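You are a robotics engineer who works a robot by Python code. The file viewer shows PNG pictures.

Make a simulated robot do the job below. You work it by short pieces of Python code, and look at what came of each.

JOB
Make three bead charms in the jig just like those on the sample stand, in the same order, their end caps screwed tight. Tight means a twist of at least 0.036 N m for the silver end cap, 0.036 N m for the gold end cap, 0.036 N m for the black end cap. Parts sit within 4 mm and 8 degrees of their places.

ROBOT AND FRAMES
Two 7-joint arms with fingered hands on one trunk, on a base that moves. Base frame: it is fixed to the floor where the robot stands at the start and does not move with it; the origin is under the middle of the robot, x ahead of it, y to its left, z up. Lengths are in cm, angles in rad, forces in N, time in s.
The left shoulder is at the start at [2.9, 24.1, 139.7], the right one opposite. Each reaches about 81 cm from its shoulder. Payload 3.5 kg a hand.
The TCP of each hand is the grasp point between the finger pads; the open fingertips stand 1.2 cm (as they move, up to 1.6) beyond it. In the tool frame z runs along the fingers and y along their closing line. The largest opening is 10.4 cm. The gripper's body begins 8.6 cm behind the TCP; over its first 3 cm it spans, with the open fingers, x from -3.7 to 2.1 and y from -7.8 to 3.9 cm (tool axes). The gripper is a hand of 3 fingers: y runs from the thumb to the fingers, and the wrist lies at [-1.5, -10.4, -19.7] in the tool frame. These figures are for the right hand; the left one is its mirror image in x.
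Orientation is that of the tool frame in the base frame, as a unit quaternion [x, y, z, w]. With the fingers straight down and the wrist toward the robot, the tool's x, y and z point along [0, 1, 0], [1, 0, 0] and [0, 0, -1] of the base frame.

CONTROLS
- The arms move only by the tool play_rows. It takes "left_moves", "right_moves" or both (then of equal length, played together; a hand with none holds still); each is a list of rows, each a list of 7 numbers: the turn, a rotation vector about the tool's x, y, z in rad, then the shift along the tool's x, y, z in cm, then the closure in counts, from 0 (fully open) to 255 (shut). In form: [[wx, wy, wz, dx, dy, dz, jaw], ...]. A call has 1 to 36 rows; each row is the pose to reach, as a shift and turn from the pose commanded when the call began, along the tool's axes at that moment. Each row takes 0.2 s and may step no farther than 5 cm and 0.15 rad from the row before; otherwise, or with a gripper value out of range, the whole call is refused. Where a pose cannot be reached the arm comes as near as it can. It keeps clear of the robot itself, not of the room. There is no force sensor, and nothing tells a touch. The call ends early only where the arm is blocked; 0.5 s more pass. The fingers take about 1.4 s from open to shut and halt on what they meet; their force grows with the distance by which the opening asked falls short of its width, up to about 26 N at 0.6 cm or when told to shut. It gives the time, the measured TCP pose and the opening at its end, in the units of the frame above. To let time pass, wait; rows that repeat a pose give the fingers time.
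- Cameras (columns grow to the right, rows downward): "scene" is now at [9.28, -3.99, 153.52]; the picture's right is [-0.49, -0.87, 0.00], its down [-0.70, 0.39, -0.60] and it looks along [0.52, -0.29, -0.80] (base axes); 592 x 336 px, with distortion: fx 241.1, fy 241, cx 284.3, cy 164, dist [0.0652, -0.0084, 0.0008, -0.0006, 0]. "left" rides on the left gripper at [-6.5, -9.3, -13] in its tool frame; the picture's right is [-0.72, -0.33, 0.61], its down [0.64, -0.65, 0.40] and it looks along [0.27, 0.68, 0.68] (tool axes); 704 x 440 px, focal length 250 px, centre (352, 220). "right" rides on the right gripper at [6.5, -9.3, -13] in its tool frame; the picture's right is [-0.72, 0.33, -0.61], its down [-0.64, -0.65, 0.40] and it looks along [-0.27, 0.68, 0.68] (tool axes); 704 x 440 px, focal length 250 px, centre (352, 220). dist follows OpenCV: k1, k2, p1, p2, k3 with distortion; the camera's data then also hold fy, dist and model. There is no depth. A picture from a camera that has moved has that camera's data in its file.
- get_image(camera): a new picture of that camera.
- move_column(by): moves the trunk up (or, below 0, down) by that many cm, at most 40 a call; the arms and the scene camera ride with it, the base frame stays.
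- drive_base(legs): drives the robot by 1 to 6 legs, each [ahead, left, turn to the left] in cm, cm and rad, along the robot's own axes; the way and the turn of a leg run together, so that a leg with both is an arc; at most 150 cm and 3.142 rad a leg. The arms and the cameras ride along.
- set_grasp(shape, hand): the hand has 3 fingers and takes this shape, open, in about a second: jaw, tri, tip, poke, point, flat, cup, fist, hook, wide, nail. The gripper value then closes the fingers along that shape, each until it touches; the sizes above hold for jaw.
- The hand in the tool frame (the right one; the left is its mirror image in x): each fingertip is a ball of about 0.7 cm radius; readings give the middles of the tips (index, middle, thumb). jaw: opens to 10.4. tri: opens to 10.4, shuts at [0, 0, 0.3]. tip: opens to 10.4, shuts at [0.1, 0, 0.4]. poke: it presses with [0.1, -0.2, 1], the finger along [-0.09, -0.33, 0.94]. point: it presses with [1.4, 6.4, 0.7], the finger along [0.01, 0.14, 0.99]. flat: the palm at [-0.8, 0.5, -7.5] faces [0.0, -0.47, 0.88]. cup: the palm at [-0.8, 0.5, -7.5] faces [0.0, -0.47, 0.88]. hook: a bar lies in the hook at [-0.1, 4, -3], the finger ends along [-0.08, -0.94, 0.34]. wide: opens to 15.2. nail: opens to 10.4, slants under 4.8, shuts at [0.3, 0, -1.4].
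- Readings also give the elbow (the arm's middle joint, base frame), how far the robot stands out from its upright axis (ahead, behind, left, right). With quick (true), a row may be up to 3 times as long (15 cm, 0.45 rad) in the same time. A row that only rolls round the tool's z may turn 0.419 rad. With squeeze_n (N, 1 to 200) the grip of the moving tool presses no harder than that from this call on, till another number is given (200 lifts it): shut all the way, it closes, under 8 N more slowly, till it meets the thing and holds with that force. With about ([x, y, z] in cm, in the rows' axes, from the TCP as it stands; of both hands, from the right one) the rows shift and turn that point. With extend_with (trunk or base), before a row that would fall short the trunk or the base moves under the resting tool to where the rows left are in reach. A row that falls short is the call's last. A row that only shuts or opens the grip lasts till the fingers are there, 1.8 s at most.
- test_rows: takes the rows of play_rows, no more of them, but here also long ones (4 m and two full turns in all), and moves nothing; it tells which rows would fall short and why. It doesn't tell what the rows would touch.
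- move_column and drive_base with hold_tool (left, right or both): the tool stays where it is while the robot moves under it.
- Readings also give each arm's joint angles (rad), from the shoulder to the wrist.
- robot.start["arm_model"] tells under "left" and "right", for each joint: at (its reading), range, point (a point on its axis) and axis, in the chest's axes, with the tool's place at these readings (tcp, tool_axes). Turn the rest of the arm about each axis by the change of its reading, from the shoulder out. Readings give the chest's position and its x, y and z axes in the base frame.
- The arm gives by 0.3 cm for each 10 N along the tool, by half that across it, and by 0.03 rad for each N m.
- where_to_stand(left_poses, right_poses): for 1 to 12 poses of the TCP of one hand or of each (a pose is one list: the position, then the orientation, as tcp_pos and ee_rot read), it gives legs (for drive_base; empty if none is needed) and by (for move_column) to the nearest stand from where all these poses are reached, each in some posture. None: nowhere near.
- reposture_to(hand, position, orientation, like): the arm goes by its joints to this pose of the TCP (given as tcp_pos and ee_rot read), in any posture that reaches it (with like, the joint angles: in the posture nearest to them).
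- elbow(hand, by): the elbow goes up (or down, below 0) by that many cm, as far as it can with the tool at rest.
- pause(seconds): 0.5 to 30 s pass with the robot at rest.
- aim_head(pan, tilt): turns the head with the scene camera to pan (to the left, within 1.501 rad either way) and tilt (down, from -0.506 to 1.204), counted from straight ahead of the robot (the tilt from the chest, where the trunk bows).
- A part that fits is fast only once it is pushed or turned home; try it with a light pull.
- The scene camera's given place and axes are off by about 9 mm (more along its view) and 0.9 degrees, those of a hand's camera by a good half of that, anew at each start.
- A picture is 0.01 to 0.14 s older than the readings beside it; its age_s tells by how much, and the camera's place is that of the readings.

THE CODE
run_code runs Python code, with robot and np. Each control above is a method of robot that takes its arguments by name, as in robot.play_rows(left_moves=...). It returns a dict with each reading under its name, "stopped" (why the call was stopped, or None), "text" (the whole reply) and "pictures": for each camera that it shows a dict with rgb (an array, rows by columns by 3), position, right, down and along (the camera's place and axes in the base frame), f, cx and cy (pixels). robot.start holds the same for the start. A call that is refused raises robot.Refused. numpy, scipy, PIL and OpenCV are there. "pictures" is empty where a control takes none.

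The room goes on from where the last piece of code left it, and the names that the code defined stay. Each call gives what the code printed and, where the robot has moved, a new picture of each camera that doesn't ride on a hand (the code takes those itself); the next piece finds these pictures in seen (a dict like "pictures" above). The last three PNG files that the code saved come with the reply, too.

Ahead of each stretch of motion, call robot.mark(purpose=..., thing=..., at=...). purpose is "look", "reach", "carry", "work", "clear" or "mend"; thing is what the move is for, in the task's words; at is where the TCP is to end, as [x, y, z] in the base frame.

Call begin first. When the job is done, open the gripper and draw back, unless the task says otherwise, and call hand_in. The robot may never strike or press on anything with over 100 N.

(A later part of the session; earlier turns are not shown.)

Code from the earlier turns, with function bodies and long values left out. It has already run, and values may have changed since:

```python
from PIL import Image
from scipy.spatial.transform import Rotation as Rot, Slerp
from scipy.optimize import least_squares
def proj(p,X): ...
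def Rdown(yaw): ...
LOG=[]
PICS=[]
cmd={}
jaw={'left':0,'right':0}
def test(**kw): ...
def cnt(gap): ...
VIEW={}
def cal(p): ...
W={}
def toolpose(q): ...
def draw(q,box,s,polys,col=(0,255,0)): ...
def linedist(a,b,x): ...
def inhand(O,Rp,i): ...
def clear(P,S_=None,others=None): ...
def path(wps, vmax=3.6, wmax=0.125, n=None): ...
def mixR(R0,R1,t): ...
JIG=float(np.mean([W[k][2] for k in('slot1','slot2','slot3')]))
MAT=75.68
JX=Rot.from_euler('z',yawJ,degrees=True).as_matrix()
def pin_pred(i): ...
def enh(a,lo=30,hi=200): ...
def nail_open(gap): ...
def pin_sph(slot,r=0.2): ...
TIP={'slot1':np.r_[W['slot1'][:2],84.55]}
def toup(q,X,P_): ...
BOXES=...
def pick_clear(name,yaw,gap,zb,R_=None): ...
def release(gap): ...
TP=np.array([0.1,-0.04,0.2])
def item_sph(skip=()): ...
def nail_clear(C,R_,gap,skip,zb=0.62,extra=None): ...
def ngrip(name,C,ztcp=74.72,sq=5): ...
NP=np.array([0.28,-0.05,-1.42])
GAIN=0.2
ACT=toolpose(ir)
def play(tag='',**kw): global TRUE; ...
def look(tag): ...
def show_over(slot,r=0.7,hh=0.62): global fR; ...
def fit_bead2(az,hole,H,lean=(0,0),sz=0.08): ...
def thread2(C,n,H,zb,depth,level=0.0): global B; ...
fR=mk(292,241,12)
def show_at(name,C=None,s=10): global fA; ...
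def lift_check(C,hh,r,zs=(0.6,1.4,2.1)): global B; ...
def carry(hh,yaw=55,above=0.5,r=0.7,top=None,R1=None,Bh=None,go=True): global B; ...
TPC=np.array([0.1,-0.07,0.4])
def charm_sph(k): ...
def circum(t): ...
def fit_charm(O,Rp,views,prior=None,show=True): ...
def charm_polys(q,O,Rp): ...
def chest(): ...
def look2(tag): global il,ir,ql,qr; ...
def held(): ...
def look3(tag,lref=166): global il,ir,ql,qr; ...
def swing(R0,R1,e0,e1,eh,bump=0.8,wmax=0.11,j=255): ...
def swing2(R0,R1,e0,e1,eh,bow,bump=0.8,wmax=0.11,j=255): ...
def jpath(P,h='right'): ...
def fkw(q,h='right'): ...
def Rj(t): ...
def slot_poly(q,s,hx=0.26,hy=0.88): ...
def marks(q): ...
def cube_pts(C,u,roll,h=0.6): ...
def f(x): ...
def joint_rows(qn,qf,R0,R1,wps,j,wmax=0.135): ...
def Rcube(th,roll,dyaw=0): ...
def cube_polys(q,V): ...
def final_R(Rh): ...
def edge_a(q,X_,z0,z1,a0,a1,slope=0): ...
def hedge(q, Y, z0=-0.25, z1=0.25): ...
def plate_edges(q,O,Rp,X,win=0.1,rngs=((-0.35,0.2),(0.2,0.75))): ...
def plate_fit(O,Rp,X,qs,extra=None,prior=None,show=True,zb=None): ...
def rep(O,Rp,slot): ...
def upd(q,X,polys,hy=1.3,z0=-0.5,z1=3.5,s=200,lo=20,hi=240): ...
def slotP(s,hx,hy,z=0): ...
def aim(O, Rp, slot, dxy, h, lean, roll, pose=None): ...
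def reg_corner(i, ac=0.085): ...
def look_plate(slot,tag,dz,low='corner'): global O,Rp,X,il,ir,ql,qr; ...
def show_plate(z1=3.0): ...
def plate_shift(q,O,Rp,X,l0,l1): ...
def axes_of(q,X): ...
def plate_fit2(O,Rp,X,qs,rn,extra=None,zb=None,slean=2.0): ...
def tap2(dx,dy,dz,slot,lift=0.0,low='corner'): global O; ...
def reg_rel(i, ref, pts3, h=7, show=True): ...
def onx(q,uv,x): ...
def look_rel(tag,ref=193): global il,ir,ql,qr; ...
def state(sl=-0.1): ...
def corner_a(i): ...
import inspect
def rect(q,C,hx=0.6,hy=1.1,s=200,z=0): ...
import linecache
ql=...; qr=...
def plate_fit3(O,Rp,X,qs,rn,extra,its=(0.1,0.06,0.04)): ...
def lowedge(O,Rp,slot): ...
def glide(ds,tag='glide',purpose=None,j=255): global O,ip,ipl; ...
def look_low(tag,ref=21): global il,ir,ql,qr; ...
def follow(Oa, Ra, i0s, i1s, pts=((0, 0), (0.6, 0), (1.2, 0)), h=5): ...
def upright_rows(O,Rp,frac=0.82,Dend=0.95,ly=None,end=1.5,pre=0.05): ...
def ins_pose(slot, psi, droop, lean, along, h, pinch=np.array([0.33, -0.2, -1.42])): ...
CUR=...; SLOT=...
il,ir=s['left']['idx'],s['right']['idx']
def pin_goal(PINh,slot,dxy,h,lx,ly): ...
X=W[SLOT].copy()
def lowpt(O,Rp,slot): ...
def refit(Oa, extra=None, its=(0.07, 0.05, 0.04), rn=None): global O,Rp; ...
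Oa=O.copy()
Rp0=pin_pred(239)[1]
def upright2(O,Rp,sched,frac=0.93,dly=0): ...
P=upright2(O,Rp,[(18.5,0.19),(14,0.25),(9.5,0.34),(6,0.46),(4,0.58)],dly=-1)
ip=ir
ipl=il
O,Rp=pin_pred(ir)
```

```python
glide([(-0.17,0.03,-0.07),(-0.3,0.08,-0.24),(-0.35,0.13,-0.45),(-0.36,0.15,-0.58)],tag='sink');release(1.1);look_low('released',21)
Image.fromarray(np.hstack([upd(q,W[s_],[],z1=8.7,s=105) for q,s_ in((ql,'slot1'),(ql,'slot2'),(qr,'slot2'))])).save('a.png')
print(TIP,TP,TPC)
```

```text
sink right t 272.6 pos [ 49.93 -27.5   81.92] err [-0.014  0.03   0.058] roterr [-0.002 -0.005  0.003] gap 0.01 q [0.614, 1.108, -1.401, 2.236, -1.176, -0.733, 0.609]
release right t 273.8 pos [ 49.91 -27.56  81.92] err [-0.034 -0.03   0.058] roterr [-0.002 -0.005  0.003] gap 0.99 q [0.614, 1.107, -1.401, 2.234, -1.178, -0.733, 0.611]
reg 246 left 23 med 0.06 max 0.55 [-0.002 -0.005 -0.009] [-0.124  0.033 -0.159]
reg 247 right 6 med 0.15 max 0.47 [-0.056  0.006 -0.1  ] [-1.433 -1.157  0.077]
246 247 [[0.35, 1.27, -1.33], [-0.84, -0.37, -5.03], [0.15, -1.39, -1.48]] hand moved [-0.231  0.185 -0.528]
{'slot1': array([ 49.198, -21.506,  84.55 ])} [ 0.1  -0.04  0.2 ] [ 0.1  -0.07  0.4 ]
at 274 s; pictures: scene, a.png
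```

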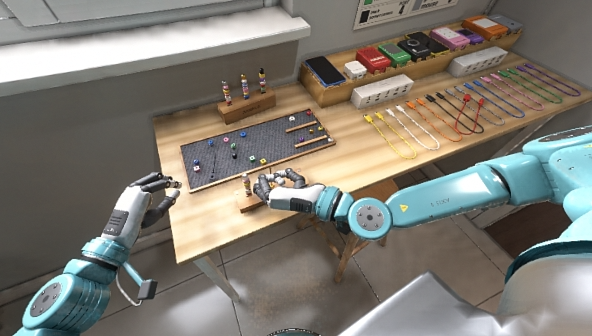

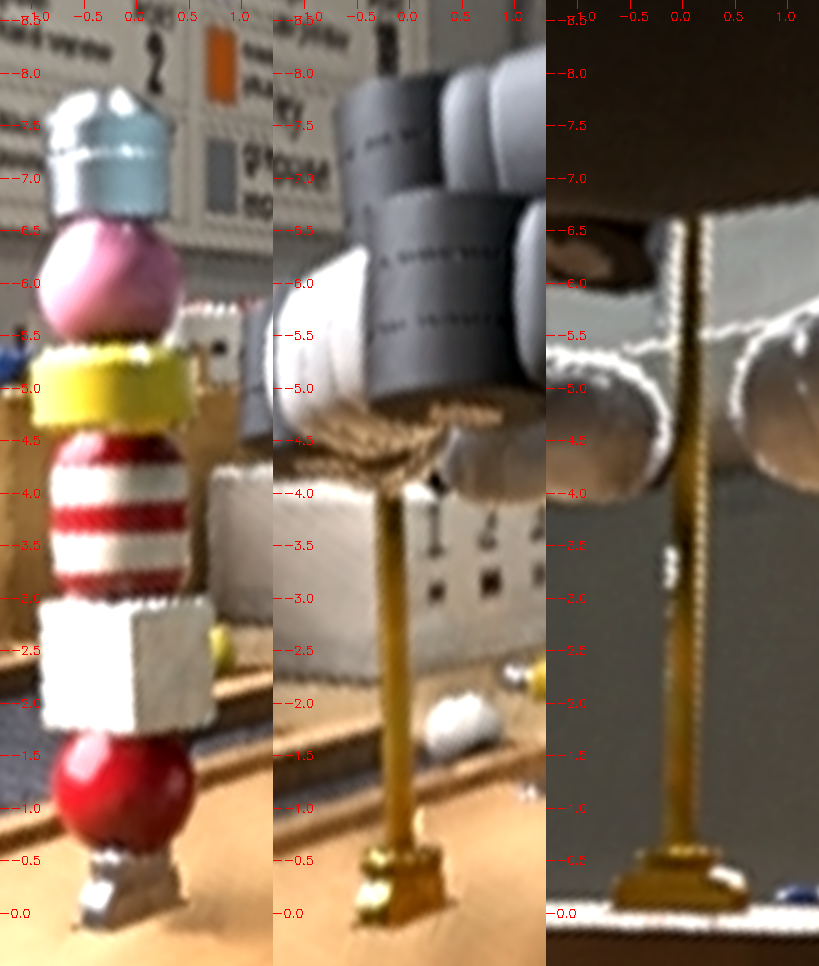

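```python
ks=[k for k in range(1,260) if "ngrip(" in ''.join(linecache.getlines('code%d'%k))];print(ks)
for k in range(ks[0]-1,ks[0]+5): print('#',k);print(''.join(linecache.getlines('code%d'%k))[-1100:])
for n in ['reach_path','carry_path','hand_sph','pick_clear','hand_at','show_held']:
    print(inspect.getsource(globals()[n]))
for y_ in range(-20,151,10): print(y_,nail_clear(W['bluedisc'],Rdown(y_),2.1,['bluedisc']),end=' ')
```

```text
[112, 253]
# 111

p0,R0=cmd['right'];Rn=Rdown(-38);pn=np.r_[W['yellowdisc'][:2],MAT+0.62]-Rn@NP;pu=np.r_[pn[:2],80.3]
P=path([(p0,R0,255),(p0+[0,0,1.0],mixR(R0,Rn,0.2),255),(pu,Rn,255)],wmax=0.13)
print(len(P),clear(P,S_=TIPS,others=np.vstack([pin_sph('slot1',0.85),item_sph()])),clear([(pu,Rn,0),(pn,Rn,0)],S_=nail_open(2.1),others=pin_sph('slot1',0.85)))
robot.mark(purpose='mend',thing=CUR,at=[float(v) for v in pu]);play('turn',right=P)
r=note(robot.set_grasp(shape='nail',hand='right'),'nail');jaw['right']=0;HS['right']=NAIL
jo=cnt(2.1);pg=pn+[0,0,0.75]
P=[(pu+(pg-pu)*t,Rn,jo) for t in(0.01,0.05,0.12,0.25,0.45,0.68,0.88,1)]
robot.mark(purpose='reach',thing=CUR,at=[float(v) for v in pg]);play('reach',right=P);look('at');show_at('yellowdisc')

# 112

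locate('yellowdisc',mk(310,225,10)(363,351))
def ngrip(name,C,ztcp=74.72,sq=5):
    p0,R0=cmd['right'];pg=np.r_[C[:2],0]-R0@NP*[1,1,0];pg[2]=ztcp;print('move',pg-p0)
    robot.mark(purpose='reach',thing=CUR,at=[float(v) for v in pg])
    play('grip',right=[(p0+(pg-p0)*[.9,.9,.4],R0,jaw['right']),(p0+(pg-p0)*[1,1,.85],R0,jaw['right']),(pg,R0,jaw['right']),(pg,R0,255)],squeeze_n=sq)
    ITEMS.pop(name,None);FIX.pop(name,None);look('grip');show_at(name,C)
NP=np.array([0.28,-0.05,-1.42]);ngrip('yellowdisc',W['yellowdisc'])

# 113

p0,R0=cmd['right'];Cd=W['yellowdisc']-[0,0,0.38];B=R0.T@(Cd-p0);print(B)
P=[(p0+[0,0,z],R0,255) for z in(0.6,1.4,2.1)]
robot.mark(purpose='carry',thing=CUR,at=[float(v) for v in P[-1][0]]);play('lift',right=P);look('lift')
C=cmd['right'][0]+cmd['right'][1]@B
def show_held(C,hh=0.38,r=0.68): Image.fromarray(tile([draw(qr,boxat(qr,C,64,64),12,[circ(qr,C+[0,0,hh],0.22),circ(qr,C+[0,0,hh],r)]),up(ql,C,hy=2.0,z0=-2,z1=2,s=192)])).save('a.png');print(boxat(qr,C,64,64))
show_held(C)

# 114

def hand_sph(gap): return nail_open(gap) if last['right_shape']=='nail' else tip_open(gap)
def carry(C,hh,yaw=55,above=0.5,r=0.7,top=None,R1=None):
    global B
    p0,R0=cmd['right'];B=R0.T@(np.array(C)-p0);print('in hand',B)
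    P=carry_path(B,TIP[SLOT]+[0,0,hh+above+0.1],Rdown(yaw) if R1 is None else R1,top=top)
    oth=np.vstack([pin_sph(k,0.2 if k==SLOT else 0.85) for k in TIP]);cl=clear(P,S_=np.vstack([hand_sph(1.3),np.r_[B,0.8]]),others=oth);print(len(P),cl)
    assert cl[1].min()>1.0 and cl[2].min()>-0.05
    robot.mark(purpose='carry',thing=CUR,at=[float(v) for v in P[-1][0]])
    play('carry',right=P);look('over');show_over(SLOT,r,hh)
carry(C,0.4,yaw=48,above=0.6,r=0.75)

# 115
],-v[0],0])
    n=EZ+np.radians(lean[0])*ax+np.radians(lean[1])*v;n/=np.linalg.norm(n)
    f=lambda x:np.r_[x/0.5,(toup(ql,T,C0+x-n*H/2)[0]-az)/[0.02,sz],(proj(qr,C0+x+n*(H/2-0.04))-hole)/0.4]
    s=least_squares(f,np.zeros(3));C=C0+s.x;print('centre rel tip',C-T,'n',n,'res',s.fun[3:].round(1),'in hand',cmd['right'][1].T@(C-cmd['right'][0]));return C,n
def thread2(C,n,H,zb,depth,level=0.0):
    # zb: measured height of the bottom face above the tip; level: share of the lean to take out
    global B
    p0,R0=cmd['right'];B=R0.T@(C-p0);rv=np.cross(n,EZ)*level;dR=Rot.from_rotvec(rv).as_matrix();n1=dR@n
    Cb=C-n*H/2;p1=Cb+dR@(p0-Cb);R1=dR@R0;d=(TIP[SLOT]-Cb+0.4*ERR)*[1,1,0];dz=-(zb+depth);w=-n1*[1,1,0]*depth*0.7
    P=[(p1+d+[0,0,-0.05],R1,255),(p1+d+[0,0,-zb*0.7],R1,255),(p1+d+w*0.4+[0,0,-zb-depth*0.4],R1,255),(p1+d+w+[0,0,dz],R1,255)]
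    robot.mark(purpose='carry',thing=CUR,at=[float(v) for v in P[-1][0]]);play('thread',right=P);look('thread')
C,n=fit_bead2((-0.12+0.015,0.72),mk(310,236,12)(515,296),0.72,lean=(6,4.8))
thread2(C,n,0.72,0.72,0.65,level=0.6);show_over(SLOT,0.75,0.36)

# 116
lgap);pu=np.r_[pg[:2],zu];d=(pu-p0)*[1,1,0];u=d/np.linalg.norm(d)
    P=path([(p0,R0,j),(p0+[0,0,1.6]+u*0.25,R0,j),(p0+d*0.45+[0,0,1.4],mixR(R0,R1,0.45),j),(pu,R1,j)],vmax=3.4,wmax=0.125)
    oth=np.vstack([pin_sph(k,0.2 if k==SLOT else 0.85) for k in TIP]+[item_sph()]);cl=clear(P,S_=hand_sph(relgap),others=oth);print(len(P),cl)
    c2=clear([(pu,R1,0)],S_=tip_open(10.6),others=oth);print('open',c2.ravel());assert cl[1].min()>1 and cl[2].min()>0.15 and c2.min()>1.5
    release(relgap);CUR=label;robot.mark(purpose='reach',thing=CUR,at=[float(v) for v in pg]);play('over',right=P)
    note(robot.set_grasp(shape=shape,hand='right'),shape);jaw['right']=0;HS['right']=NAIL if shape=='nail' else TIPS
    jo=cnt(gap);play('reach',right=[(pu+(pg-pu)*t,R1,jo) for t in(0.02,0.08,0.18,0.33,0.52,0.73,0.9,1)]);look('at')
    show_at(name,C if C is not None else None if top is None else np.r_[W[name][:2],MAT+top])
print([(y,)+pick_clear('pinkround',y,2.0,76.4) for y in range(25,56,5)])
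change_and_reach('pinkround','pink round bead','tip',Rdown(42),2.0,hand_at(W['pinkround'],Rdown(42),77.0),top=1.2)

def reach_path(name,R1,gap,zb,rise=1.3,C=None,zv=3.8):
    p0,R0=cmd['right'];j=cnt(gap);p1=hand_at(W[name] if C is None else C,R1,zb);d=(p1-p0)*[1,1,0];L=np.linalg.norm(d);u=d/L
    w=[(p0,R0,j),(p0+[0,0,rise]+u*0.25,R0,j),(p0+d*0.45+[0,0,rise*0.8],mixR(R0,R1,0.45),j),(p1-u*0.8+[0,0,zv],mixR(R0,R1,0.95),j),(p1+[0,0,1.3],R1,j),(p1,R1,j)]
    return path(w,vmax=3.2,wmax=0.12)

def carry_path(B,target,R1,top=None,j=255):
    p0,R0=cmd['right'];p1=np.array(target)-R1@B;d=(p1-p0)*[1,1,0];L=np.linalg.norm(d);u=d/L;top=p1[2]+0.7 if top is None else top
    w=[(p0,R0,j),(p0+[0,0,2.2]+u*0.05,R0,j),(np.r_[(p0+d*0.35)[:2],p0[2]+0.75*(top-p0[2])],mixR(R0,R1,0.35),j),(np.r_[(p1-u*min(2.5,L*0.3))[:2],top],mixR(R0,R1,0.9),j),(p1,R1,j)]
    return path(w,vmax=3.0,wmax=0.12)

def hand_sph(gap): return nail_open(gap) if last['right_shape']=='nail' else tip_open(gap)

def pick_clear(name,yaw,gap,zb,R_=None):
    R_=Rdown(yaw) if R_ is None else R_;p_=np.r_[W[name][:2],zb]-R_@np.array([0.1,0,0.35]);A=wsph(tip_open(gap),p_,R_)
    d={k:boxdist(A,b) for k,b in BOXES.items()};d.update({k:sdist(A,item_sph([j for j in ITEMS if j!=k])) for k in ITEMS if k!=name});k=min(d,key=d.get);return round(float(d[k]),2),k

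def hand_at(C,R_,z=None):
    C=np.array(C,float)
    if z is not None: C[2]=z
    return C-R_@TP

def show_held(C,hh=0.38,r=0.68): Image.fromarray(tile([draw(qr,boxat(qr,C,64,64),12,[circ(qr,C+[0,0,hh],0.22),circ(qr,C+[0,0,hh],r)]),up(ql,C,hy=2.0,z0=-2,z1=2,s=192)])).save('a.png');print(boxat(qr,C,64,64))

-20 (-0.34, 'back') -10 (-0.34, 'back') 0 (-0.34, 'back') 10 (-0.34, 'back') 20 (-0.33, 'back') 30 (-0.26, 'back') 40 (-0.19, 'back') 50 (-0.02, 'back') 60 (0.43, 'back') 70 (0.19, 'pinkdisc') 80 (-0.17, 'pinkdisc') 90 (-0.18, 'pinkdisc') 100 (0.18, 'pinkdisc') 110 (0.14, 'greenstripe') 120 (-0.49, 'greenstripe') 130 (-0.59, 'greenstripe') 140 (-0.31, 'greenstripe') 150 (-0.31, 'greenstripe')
at 274 s; pictures: none, as the robot has not moved
```

```python
TIP['slot2']=np.r_[W['slot2'][:2]+(JX@[0.2,0.0,0])[:2],84.55]
def obstacles(skip=(),r=0.25): return np.vstack([(charm_sph(k) if k in DONE else pin_sph(k,r)) for k in TIP]+[item_sph(skip)])
DONE=['slot1']
p0,R0=cmd['right'];j0=jaw['right'];jo=cnt(2.1);Rn=Rdown(62);pn=np.r_[W['bluedisc'][:2],0]-Rn@NP*[1,1,0];pn[2]=75.5;zt=R0[:,2]*[1,1,0];zt/=np.linalg.norm(zt)
wps=[(p0,R0,j0),(p0-zt*1.3+[0,0.15,0.15],R0,j0),(p0-zt*2.3+[0,0.1,2.6],mixR(R0,Rn,0.1),j0),(np.array([50.0,-27.8,87.3]),mixR(R0,Rn,0.4),cnt(1.5)),(np.array([58.5,-28.0,86.8]),mixR(R0,Rn,0.78),jo),(pn+[-1.2,0,4.8],mixR(R0,Rn,0.98),jo),(pn+[0,0,1.3],Rn,jo),(pn,Rn,jo)]
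P=path(wps,vmax=3.2,wmax=0.125);c=np.hstack([clear([a],S_=nail_open(10.4*(1-a[2]/255)),others=obstacles(['bluedisc'])) for a in P]);print(len(P),c);r=test(right=P);print(jpath(P)[::3].round(2))
if r['text'].startswith('every') and c[2].min()>0.25:
    robot.mark(purpose='clear',thing=CUR,at=[float(v) for v in P[2][0]]);CUR='blue disc bead'
    robot.mark(purpose='reach',thing=CUR,at=[float(v) for v in pn]);play('reach',right=P);look('at');show_at('bluedisc')
```

```text
16 [[ 3.4  5.3  7.   8.4  9.4  9.7  9.9 10.  11.4 11.2 10.1  8.3  6.1  3.4  1.1  0.1]
 [15.3 16.1 16.2 16.1 15.9 15.5 14.8 14.3 14.1 14.4 15.1 16.  16.9 17.7 18.  18.1]
 [ 0.7  1.4  1.7  2.1  2.7  3.1  3.5  4.6  6.4  8.6  9.3  7.2  5.4  3.5  1.6  0.9]]
right hand would fall short: row 4, 5 (row 4: joint 4 at its end (1 is at the shoulder); short by 0.5 cm and 0.035 rad; another posture of the arm reaches the last pose; with extend_with the robot looks for a place from which the rows are in reach)
right fingertips at the last pose, as now bent (base frame): [[68.9, -27.1, 76.9], [69.2, -29.2, 80.6], [67.8, -29.4, 77.1]]
[[ 0.6   1.12 -1.41  2.27 -1.17 -0.76  0.58]
 [ 0.74  1.22 -1.27  2.51 -0.36 -0.75  0.28]
 [ 1.06  1.17 -1.19  2.4   0.53 -0.8   0.04]
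 [ 1.28  0.96 -1.18  1.93  1.23 -0.9  -0.29]
 [ 1.31  0.65 -1.16  1.26  1.54 -1.01 -0.67]
 [ 1.27  0.48 -1.14  0.92  1.61 -0.99 -0.89]]
at 274 s; pictures: scene
```

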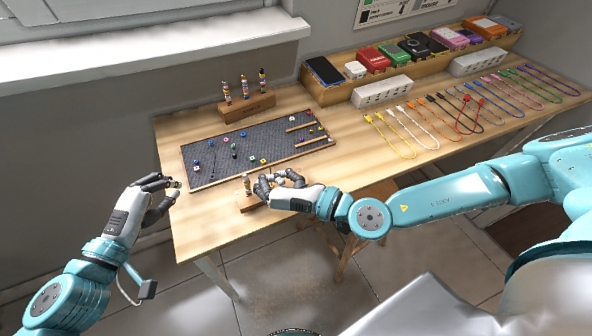

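```python
wps=[(p0,R0,j0),(p0-zt*1.0+[0,0.15,0.15],R0,j0),(p0-zt*1.2+[0,0.1,2.4],mixR(R0,Rn,0.03),j0),(np.array([51.0,-27.7,86.9]),mixR(R0,Rn,0.2),cnt(1.5)),(np.array([58.5,-28.0,86.8]),mixR(R0,Rn,0.66),jo),(pn+[-1.2,0,4.8],mixR(R0,Rn,0.97),jo),(pn+[0,0,1.3],Rn,jo),(pn,Rn,jo)]
P=path(wps,vmax=3.2,wmax=0.125);c=np.hstack([clear([a],S_=nail_open(10.4*(1-a[2]/255)),others=obstacles(['bluedisc'])) for a in P]);print(len(P),c);r=test(right=P);print(jpath(P)[::3].round(2))
if r['text'].startswith('every') and c[2].min()>0.25:
    robot.mark(purpose='clear',thing=CUR,at=[float(v) for v in P[2][0]]);CUR='blue disc bead'
    robot.mark(purpose='reach',thing=CUR,at=[float(v) for v in pn]);play('reach',right=P);look('at');show_at('bluedisc')
```

```text
15 [[ 3.6  6.3  8.2  8.8  9.1  9.3 10.7 11.  11.  10.1  8.4  6.2  3.4  1.1  0.1]
 [15.3 15.7 15.4 14.9 14.4 14.  13.8 13.9 14.2 14.8 15.8 16.8 17.7 18.  18.1]
 [ 0.5  0.6  1.8  2.6  3.3  4.3  5.6  7.   8.6  9.3  7.3  5.5  3.5  1.6  0.9]]
every row is in reach
right fingertips at the last pose, as now bent (base frame): [[68.9, -27.1, 76.9], [69.2, -29.2, 80.6], [67.8, -29.4, 77.1]]
[[ 0.6   1.12 -1.41  2.28 -1.15 -0.76  0.57]
 [ 0.94  1.2  -1.39  2.45 -0.3  -0.74  0.3 ]
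 [ 1.3   1.12 -1.44  2.27  0.53 -0.7   0.08]
 [ 1.47  0.92 -1.44  1.8   1.31 -0.75 -0.33]
 [ 1.4   0.58 -1.34  1.06  1.73 -0.92 -0.8 ]]
reach right t 277.2 pos [ 68.36 -28.4   75.68] err [-0.25  -0.078  0.18 ] roterr [-0.001 -0.006 -0.002] gap 1.93 q [1.349, 0.522, -1.36, 0.948, 1.775, -0.883, -0.894]
reg 248 left 19 med 0.15 max 1.04 [-0.003 -0.009  0.   ] [-0.504 -0.146  0.4  ]
reg 249 right 142 med err 0.21 max 6.95 [-0.138 -0.13  -0.083] [-0.43   5.286  0.608]
pics 248 249 cam-based err [-0.329  0.115  0.174] rot [-0.124 -0.645  0.006] tips [[0.28, 1.72, -1.33], [-0.96, -0.4, -4.77], [0.24, -1.76, -1.49]]
actual - nominal [-0.327  0.09   0.185]
tips [[ 68.738 -26.565  77.175]
 [ 67.139 -29.656  77.324]] mid rel [-0.401  0.125  0.811]
at 277 s; pictures: scene, a.png
```

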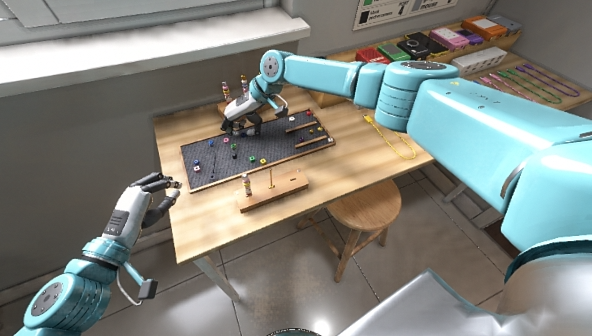

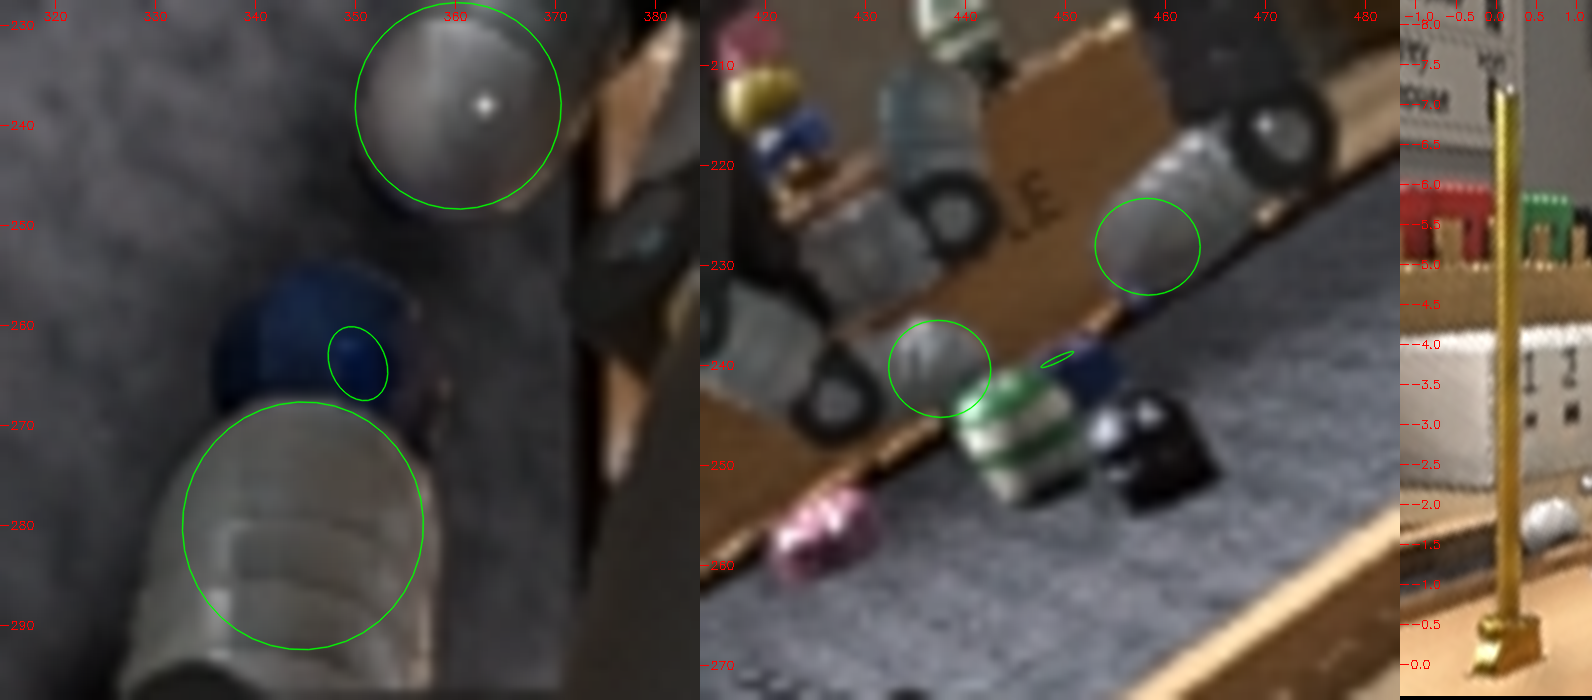

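```python
TIP['slot2']=np.r_[W['slot2'][:2]+(JX@[0.05,0.0,0])[:2],84.55];print(GAIN)
ngrip('bluedisc',W['bluedisc']+[0.04,0,0])
```

```text
0.2
move [ 0.124 -0.047 -0.806]
grip right t 279.2 pos [ 68.6  -28.35  74.95] err [-0.066 -0.025  0.23 ] roterr [-0.002  0.004 -0.002] gap 1.01 q [1.339, 0.503, -1.351, 0.908, 1.778, -0.881, -0.923]
reg 250 left 17 med 0.14 max 1.04 [ 0.006 -0.009 -0.013] [-0.22  -0.037 -0.277]
reg 251 right 137 med err 0.21 max 7.62 [-0.107 -0.117 -0.03 ] [ 1.776  1.826 -0.447]
pics 250 251 cam-based err [-0.162  0.062  0.225] rot [-0.092 -0.008 -0.045] tips [[0.29, 1.22, -1.36], [-0.87, -0.41, -5.17], [0.3, -1.38, -1.53]]
actual - nominal [-0.227  0.08   0.261]
tips [[ 68.719 -27.055  76.473]
 [ 67.486 -29.345  76.637]] mid rel [-0.277  0.035  0.116]
at 279 s; pictures: scene, a.png
```

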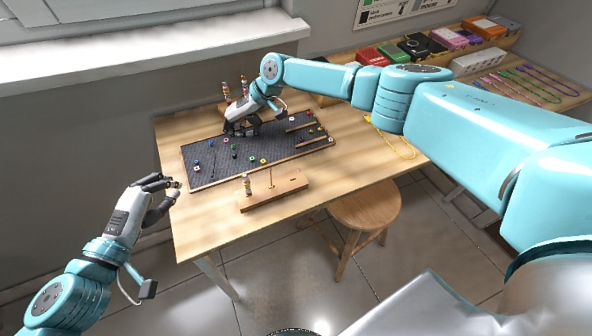

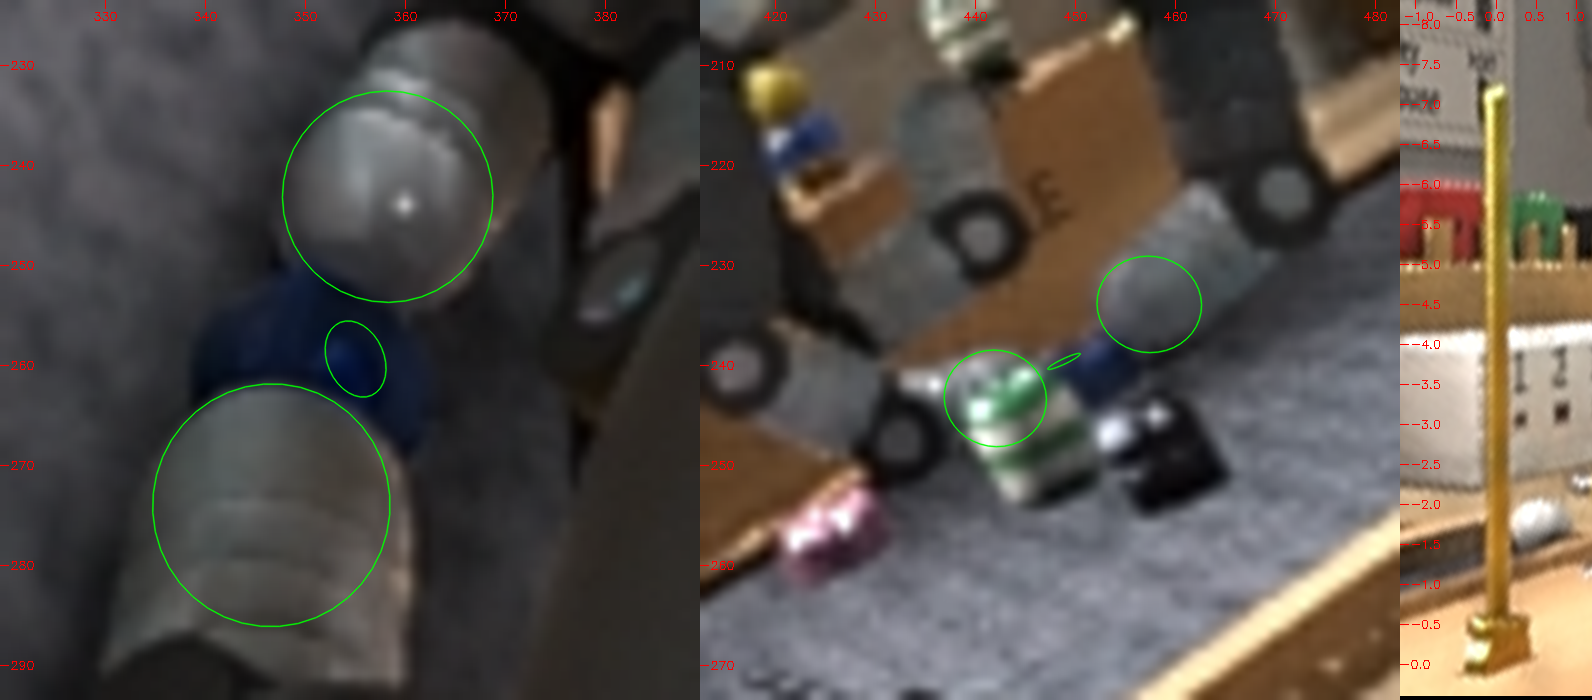

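```python
for k in range(56,66):
    t=LOG[k];r=t[1];print(k,t[0],r['right_tcp_pos'],r['right_shape'],r['right_finger_gap'],r['right_fingertips'],t[2]['right'][0].round(2))
ks=[(p['idx'],p.get('tag')) for p in PICS[104:120] if p['cam']=='right'];print(ks)
for i,_ in ks: print(i,toolpose(i)[0].round(2),(toolpose(i)[1].T@(W['yellowdisc']-[0,0,.38]-toolpose(i)[0])).round(2))
print(ACT[0],ACT[1].T@(W['bluedisc']-[0,0,.38]-ACT[0]))
Image.fromarray(np.hstack([enh(draw(PICS[i],(320,225,390,295),7,[]),0,160) for i in(111,113,115,ir)])).save('a.png')
```

```text
56 grip [63.69, -26.93, 76.8] tip 0.85 [[0.02, 1.29, 0.46], [-0.87, -0.44, -4.9], [0.02, -1.13, 0.28]] [ 63.67 -26.8   76.65]
57 lift [63.76, -26.79, 78.35] tip 0.0 [[0.14, 0.82, 0.39], [-0.92, -0.41, -4.87], [0.04, -0.65, 0.22]] [ 63.7  -26.78  78.45]
58 turn [63.45, -26.75, 80.47] tip 0.0 [[0.15, 0.26, 0.48], [-0.98, -0.36, -5.33], [-0.12, -0.75, 0.38]] [ 63.42 -26.79  80.3 ]
59 nail [63.45, -26.75, 80.46] nail 9.59 [[-0.03, 5.45, 0.38], [-0.82, -0.44, -4.63], [0.02, -5.56, 0.3]] [ 63.42 -26.79  80.3 ]
60 reach [63.46, -26.83, 75.45] nail 2.11 [[0.21, 1.88, -1.42], [-0.82, -0.44, -4.63], [0.19, -1.96, -1.51]] [ 63.42 -26.79  75.63]
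61 grip [63.68, -26.79, 74.82] nail 1.41 [[0.21, 1.23, -1.44], [-0.82, -0.44, -4.63], [0.15, -1.58, -1.53]] [ 63.46 -26.81  74.72]
62 lift [63.54, -26.59, 76.71] nail 1.02 [[0.25, 1.2, -1.28], [-0.89, -0.36, -5.55], [0.32, -1.39, -1.5]] [ 63.55 -26.81  76.94]
63 carry [49.36, -21.47, 84.46] nail 1.02 [[0.25, 1.2, -1.28], [-0.89, -0.32, -5.73], [0.32, -1.39, -1.5]] [ 49.44 -21.57  84.44]
64 thread [49.54, -21.76, 83.19] nail 1.1 [[0.33, 1.27, -1.35], [-0.89, -0.32, -5.73], [0.32, -1.39, -1.5]] [ 49.62 -21.5   83.21]
65 release [49.56, -21.76, 83.2] nail 2.23 [[0.25, 1.8, -1.42], [-0.97, -0.44, -4.85], [0.27, -1.89, -1.55]] [ 49.56 -21.7   83.24]
[(105, 'lift'), (107, 'over'), (109, 'thread'), (111, 'at'), (113, 'grip'), (115, 'over'), (117, 'thread'), (119, 'at')]
105 [ 63.45 -26.79  76.77] [ 0.27 -0.02  0.72]
107 [ 49.45 -21.29  84.58] [-14.04   5.62   8.49]
109 [ 49.56 -21.7   83.24] [-13.3    6.24   7.54]
111 [ 69.67 -15.86  77.16] [ -3.83 -11.69   1.12]
113 [ 69.48 -15.87  76.76] [ -3.95 -11.55   0.69]
115 [ 49.78 -21.4   86.22] [-14.34   3.75  10.07]
117 [ 49.31 -21.48  85.  ] [-14.67   4.11   8.83]
119 [ 60.35 -12.92  77.26] [-12.17  -6.96   1.28]
[ 68.504 -28.263  74.945] [ 0.145 -0.05  -1.117]
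at 279 s; pictures: a.png
```

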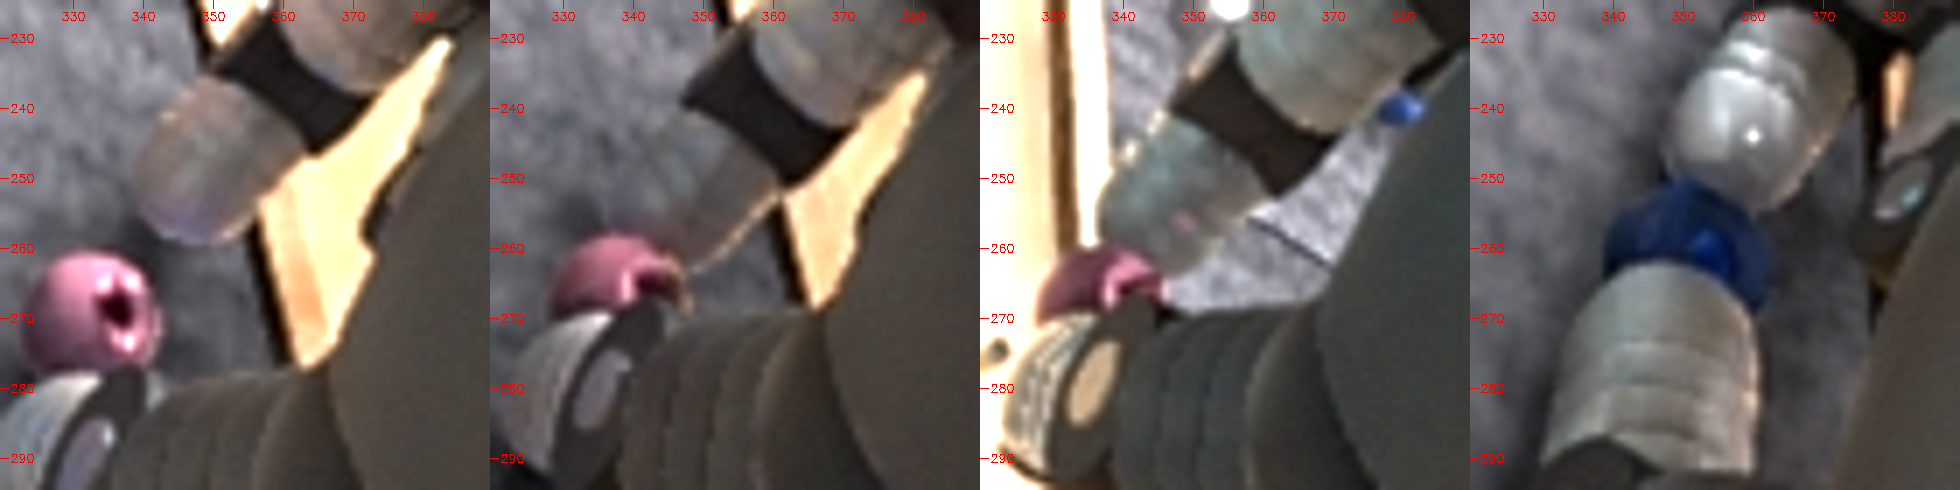

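```python
lift_check(W['bluedisc']-[0,0,0.38],0.36,0.72)
```

```text
[ 0.145 -0.05  -1.117]
lift right t 280.2 pos [ 68.64 -28.45  76.88] err [-0.046 -0.123  0.045] roterr [-0.001  0.002  0.   ] gap 1.0 q [1.391, 0.538, -1.396, 0.967, 1.799, -0.887, -0.874]
reg 252 left 19 med 0.09 max 0.79 [ 0.005 -0.007 -0.002] [-0.326 -0.064  0.152]
reg 253 right 151 med err 0.19 max 6.55 [-0.258 -0.066  0.023] [ 0.481  4.242 -1.339]
pics 252 253 cam-based err [-0.14  -0.06   0.137] rot [-0.036 -0.112 -0.015] tips [[0.29, 1.22, -1.36], [-0.91, -0.43, -5.7], [0.3, -1.38, -1.53]]
actual - nominal [-0.185 -0.044  0.189]
(318, 228, 382, 292)
at 280 s; pictures: scene, a.png
```

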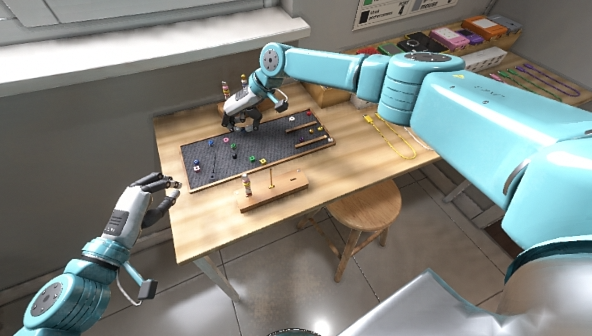

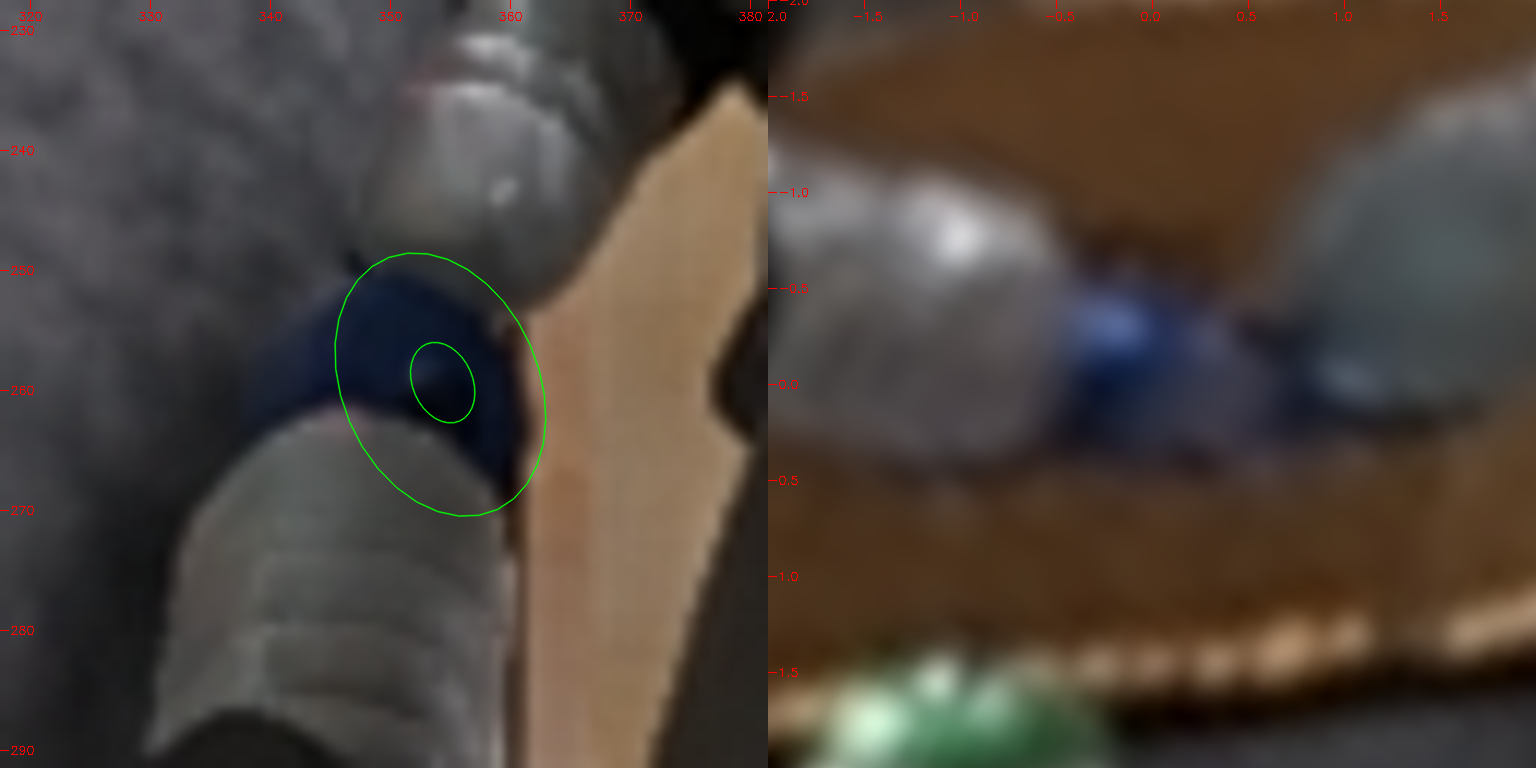

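```python
carry(0.36,yaw=28,above=0.6,r=0.75)
```

```text
10 [[ 2.3  4.5  6.   7.   7.8  8.6  8.5  8.1  7.7  7.4]
 [18.2 17.9 16.9 16.  15.3 14.9 14.9 15.1 15.3 15.4]
 [11.6 12.3 11.5 10.9  8.2  5.5  3.3  1.8  0.7  0.2]]
carry right t 282.7 pos [ 48.75 -27.46  84.54] err [-0.065 -0.371  0.147] roterr [ 0.004  0.007 -0.   ] gap 1.0 q [1.447, 1.075, -1.539, 2.334, 0.789, -1.059, 0.929]
reg 254 left 23 med 0.1 max 0.96 [-0.012 -0.012 -0.015] [-0.332  0.214 -0.035]
reg 255 right 75 med err 0.18 max 3.06 [0.097 0.023 0.009] [-0.403 -2.678  3.798]
pics 254 255 cam-based err [-0.068 -0.158  0.143] rot [ 0.267  0.543 -0.037] tips [[0.29, 1.22, -1.36], [-0.91, -0.43, -5.7], [0.3, -1.38, -1.53]]
actual - nominal [-0.105 -0.166  0.18 ]
bead rel tip [-0.057 -0.163  1.104]
(311, 230, 375, 294)
at 283 s; pictures: scene, a.png
```

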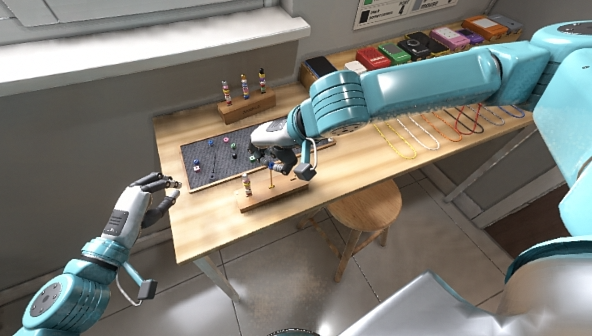

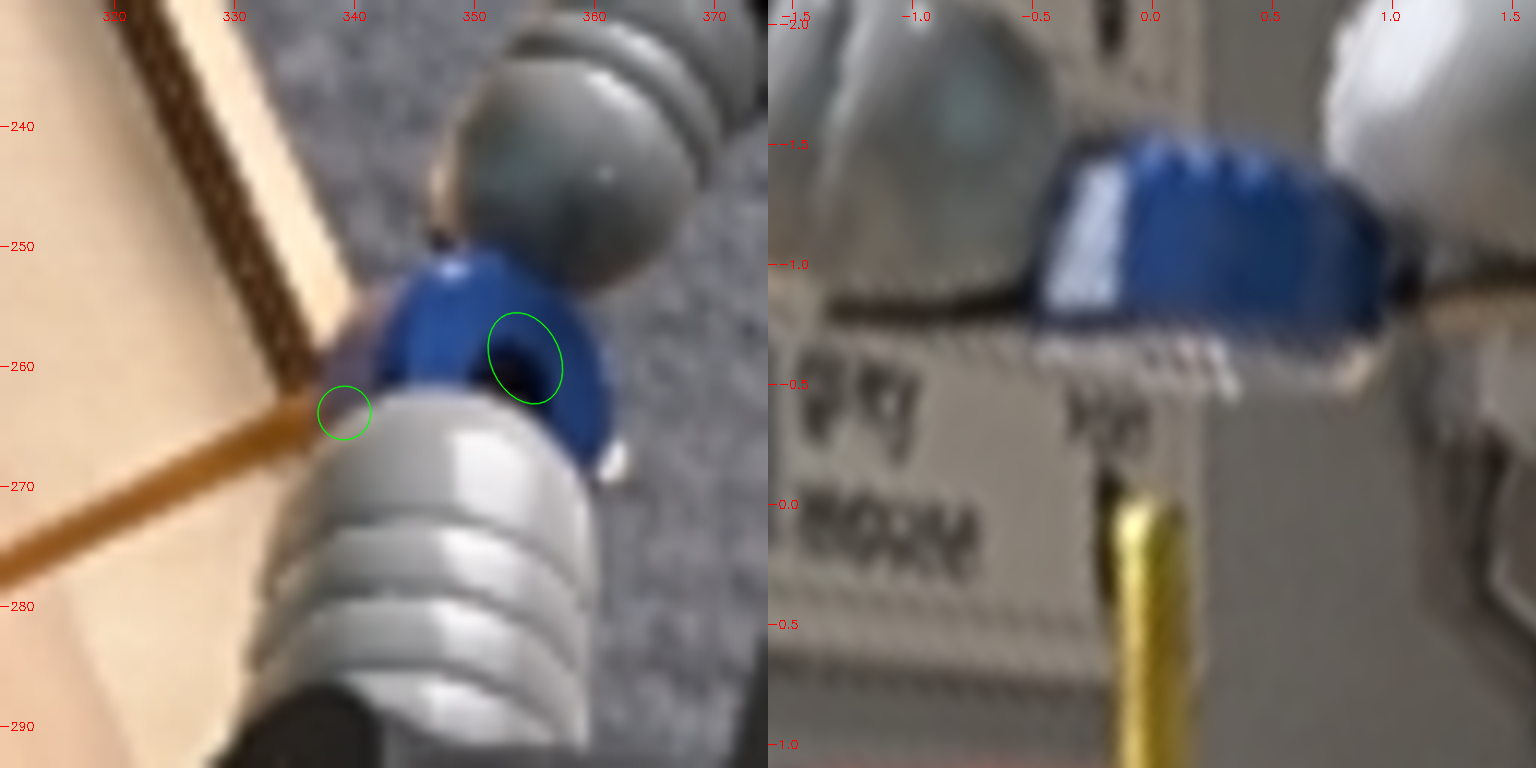

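```python
def pin_tip(slot,aL,uvs=None):
    # tip's place from its offset in the left view and points of the rod in the right view
    T=TIP[slot];b=W[slot]-[0,0,0.7]
    def f(x):
        t=T+np.r_[x,0];r=[(toup(ql,T,t)[0,0]-aL)/0.015]+list(x/0.15)
        if uvs is not None: a_,b_=proj(qr,[b,t]);r+=[linedist(a_,b_,np.array(u_))/0.5 for u_ in uvs]
        return np.array(r)
    s=least_squares(f,np.zeros(2));TIP[slot]=T+np.r_[s.x,0];print('tip moved',s.x.round(3),'rel slot',(JX.T@(TIP[slot]-W[slot])).round(2));return T
Told=pin_tip(SLOT,-0.005,[fR(150,497),fR(290,430)])
C,n=fit_bead2((0.22+0.005,0.64),fR(502,380),0.72,lean=(6.3,5.5))
thread2(C,n,0.72,0.64,0.68,level=0.6);show_over(SLOT,0.75,0.36)
```

```text
tip moved [-0.018  0.069] rel slot [0.03 0.07 7.2 ]
centre rel tip [-0.194 -0.232  1.096] n [-0.073 -0.125  0.99 ] res [-0.4  1.1 -0.4  0.4] in hand [ 0.217 -0.187 -1.107]
correction [ 0.084  0.054 -0.   ]
thread right t 283.8 pos [ 48.83 -27.14  83.31] err [-0.066 -0.048  0.09 ] roterr [ 0.001 -0.002  0.   ] gap 1.01 q [1.457, 1.004, -1.555, 2.29, 0.813, -1.147, 0.913]
reg 256 left 21 med 0.14 max 1.0 [ 0.011  0.008 -0.004] [-0.168  0.348 -0.465]
reg 257 right 66 med err 0.19 max 3.63 [ 0.012  0.052 -0.094] [-1.044  0.586  4.584]
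pics 256 257 cam-based err [-0.084 -0.066  0.154] rot [ 0.079 -0.125 -0.153] tips [[0.29, 1.22, -1.36], [-0.91, -0.43, -5.7], [0.3, -1.38, -1.53]]
actual - nominal [-0.105 -0.099  0.19 ]
bead rel tip [-0.082 -0.061 -0.068]
(321, 227, 385, 291)
at 284 s; pictures: scene, a.png
```

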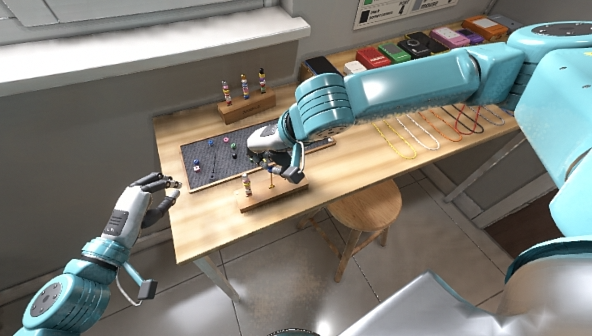

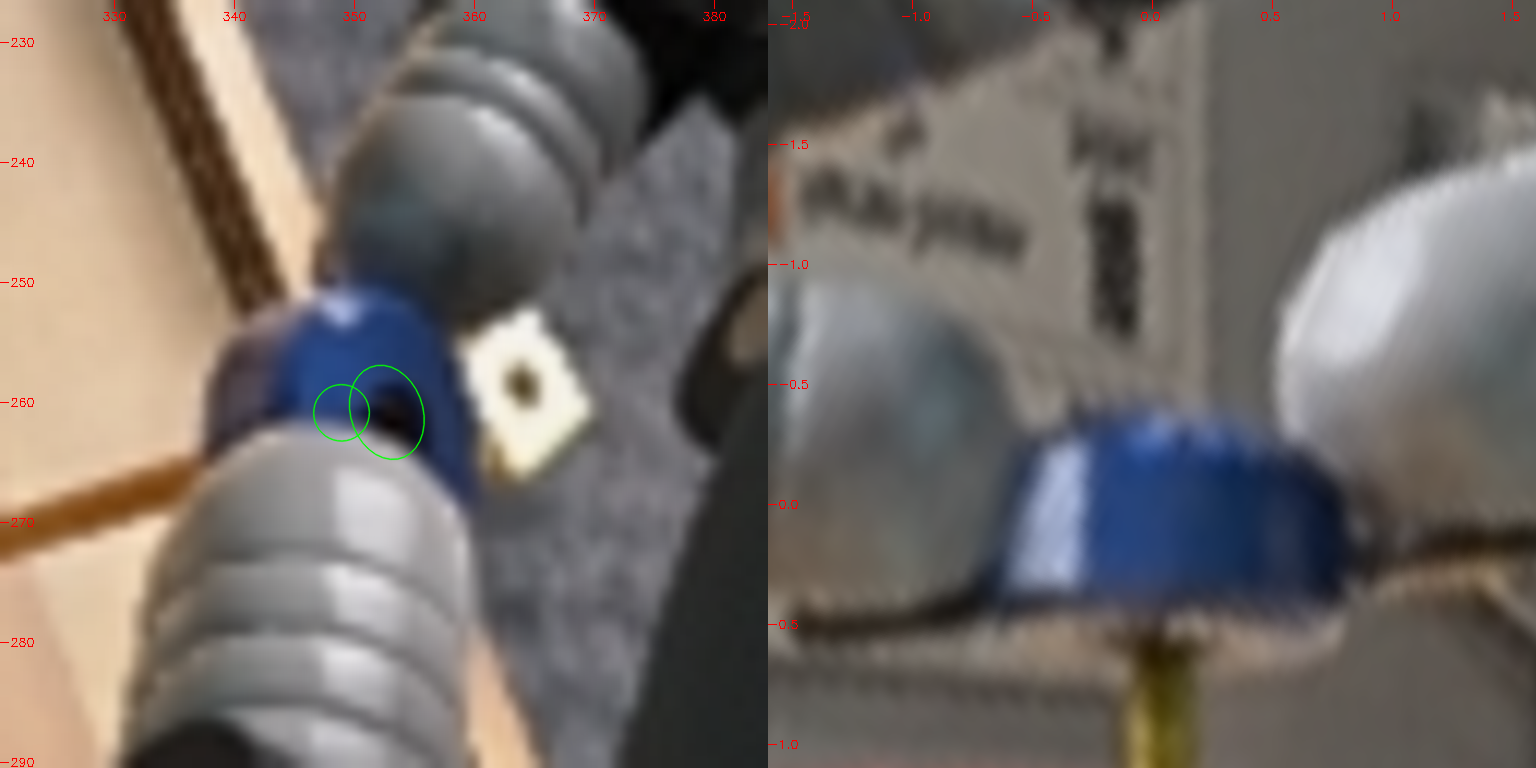

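```python
print([(y,)+pick_clear('yellowround',y,1.95,76.4) for y in range(-30,46,5)])
print(BOXES)
def topview(i,C,h=4,z=MAT+0.6,s=110): return rect(cal(i),np.r_[C[:2],z],np.array([0,-1,0.]),np.array([-1,0,0.]),(-h,h),(-h,h),s)
best=[]
for p in PICS:
    if p['cam']=='right' and p['idx'] in VIEW:
        q=cal(p['idx']);v=W['yellowround']-q['position'];u_=proj(q,W['yellowround']);d=np.linalg.norm(v)
        if v@q['along']>0 and 20<u_[0]<684 and 20<u_[1]<420: best.append((round(float(d),1),p['idx'],u_.round().tolist()))
print(sorted(best)[:14])
Image.fromarray(np.hstack([topview(i,W['yellowround']+[-1,1,0],h=5,s=90) for i in(231,233)])).save('a.png')
```

```text
[(-30, -0.06, 'right'), (-25, 0.02, 'd2'), (-20, -0.01, 'd2'), (-15, -0.07, 'd1'), (-10, -0.1, 'd1'), (-5, -0.1, 'd1'), (0, -0.09, 'd1'), (5, -0.07, 'd1'), (10, -0.03, 'd1'), (15, 0.02, 'right'), (20, -0.1, 'right'), (25, -0.2, 'right'), (30, -0.28, 'right'), (35, -0.34, 'right'), (40, -0.37, 'right'), (45, -0.37, 'right')]
{'d2': (array([ 56.955, -43.41 ]), array([-0.104, -0.995]), np.float64(4.856328345571376), 0.4, 76.44), 'd1': (array([ 63.14, -43.97]), array([-0.101, -0.995]), np.float64(4.844842618702903), 0.4, 76.44), 'front': (array([ 55.682, -29.742]), array([-0.1  , -0.995]), np.float64(19.972634426760262), 0.33, 76.02), 'back': (array([ 70.918, -31.283]), array([-0.1  , -0.995]), np.float64(19.997508376350613), 0.33, 76.02), 'left': (array([ 65.273, -10.947]), array([ 0.995, -0.099]), np.float64(7.325962394115877), 0.33, 76.02), 'right': (array([ 61.327, -50.078]), array([ 0.995, -0.102]), np.float64(7.328478696155157), 0.33, 76.02)}
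[(14.8, 89, [258.0, 388.0]), (15.1, 87, [257.0, 387.0]), (22.4, 81, [432.0, 404.0]), (22.8, 79, [426.0, 401.0]), (24.1, 233, [473.0, 388.0]), (25.2, 237, [445.0, 392.0]), (26.1, 231, [430.0, 390.0]), (34.2, 103, [507.0, 292.0]), (34.4, 101, [500.0, 292.0]), (34.9, 105, [490.0, 294.0]), (36.0, 6, [430.0, 345.0]), (37.7, 257, [452.0, 401.0]), (37.9, 255, [453.0, 407.0]), (39.4, 183, [520.0, 121.0])]
at 284 s; pictures: a.png
```

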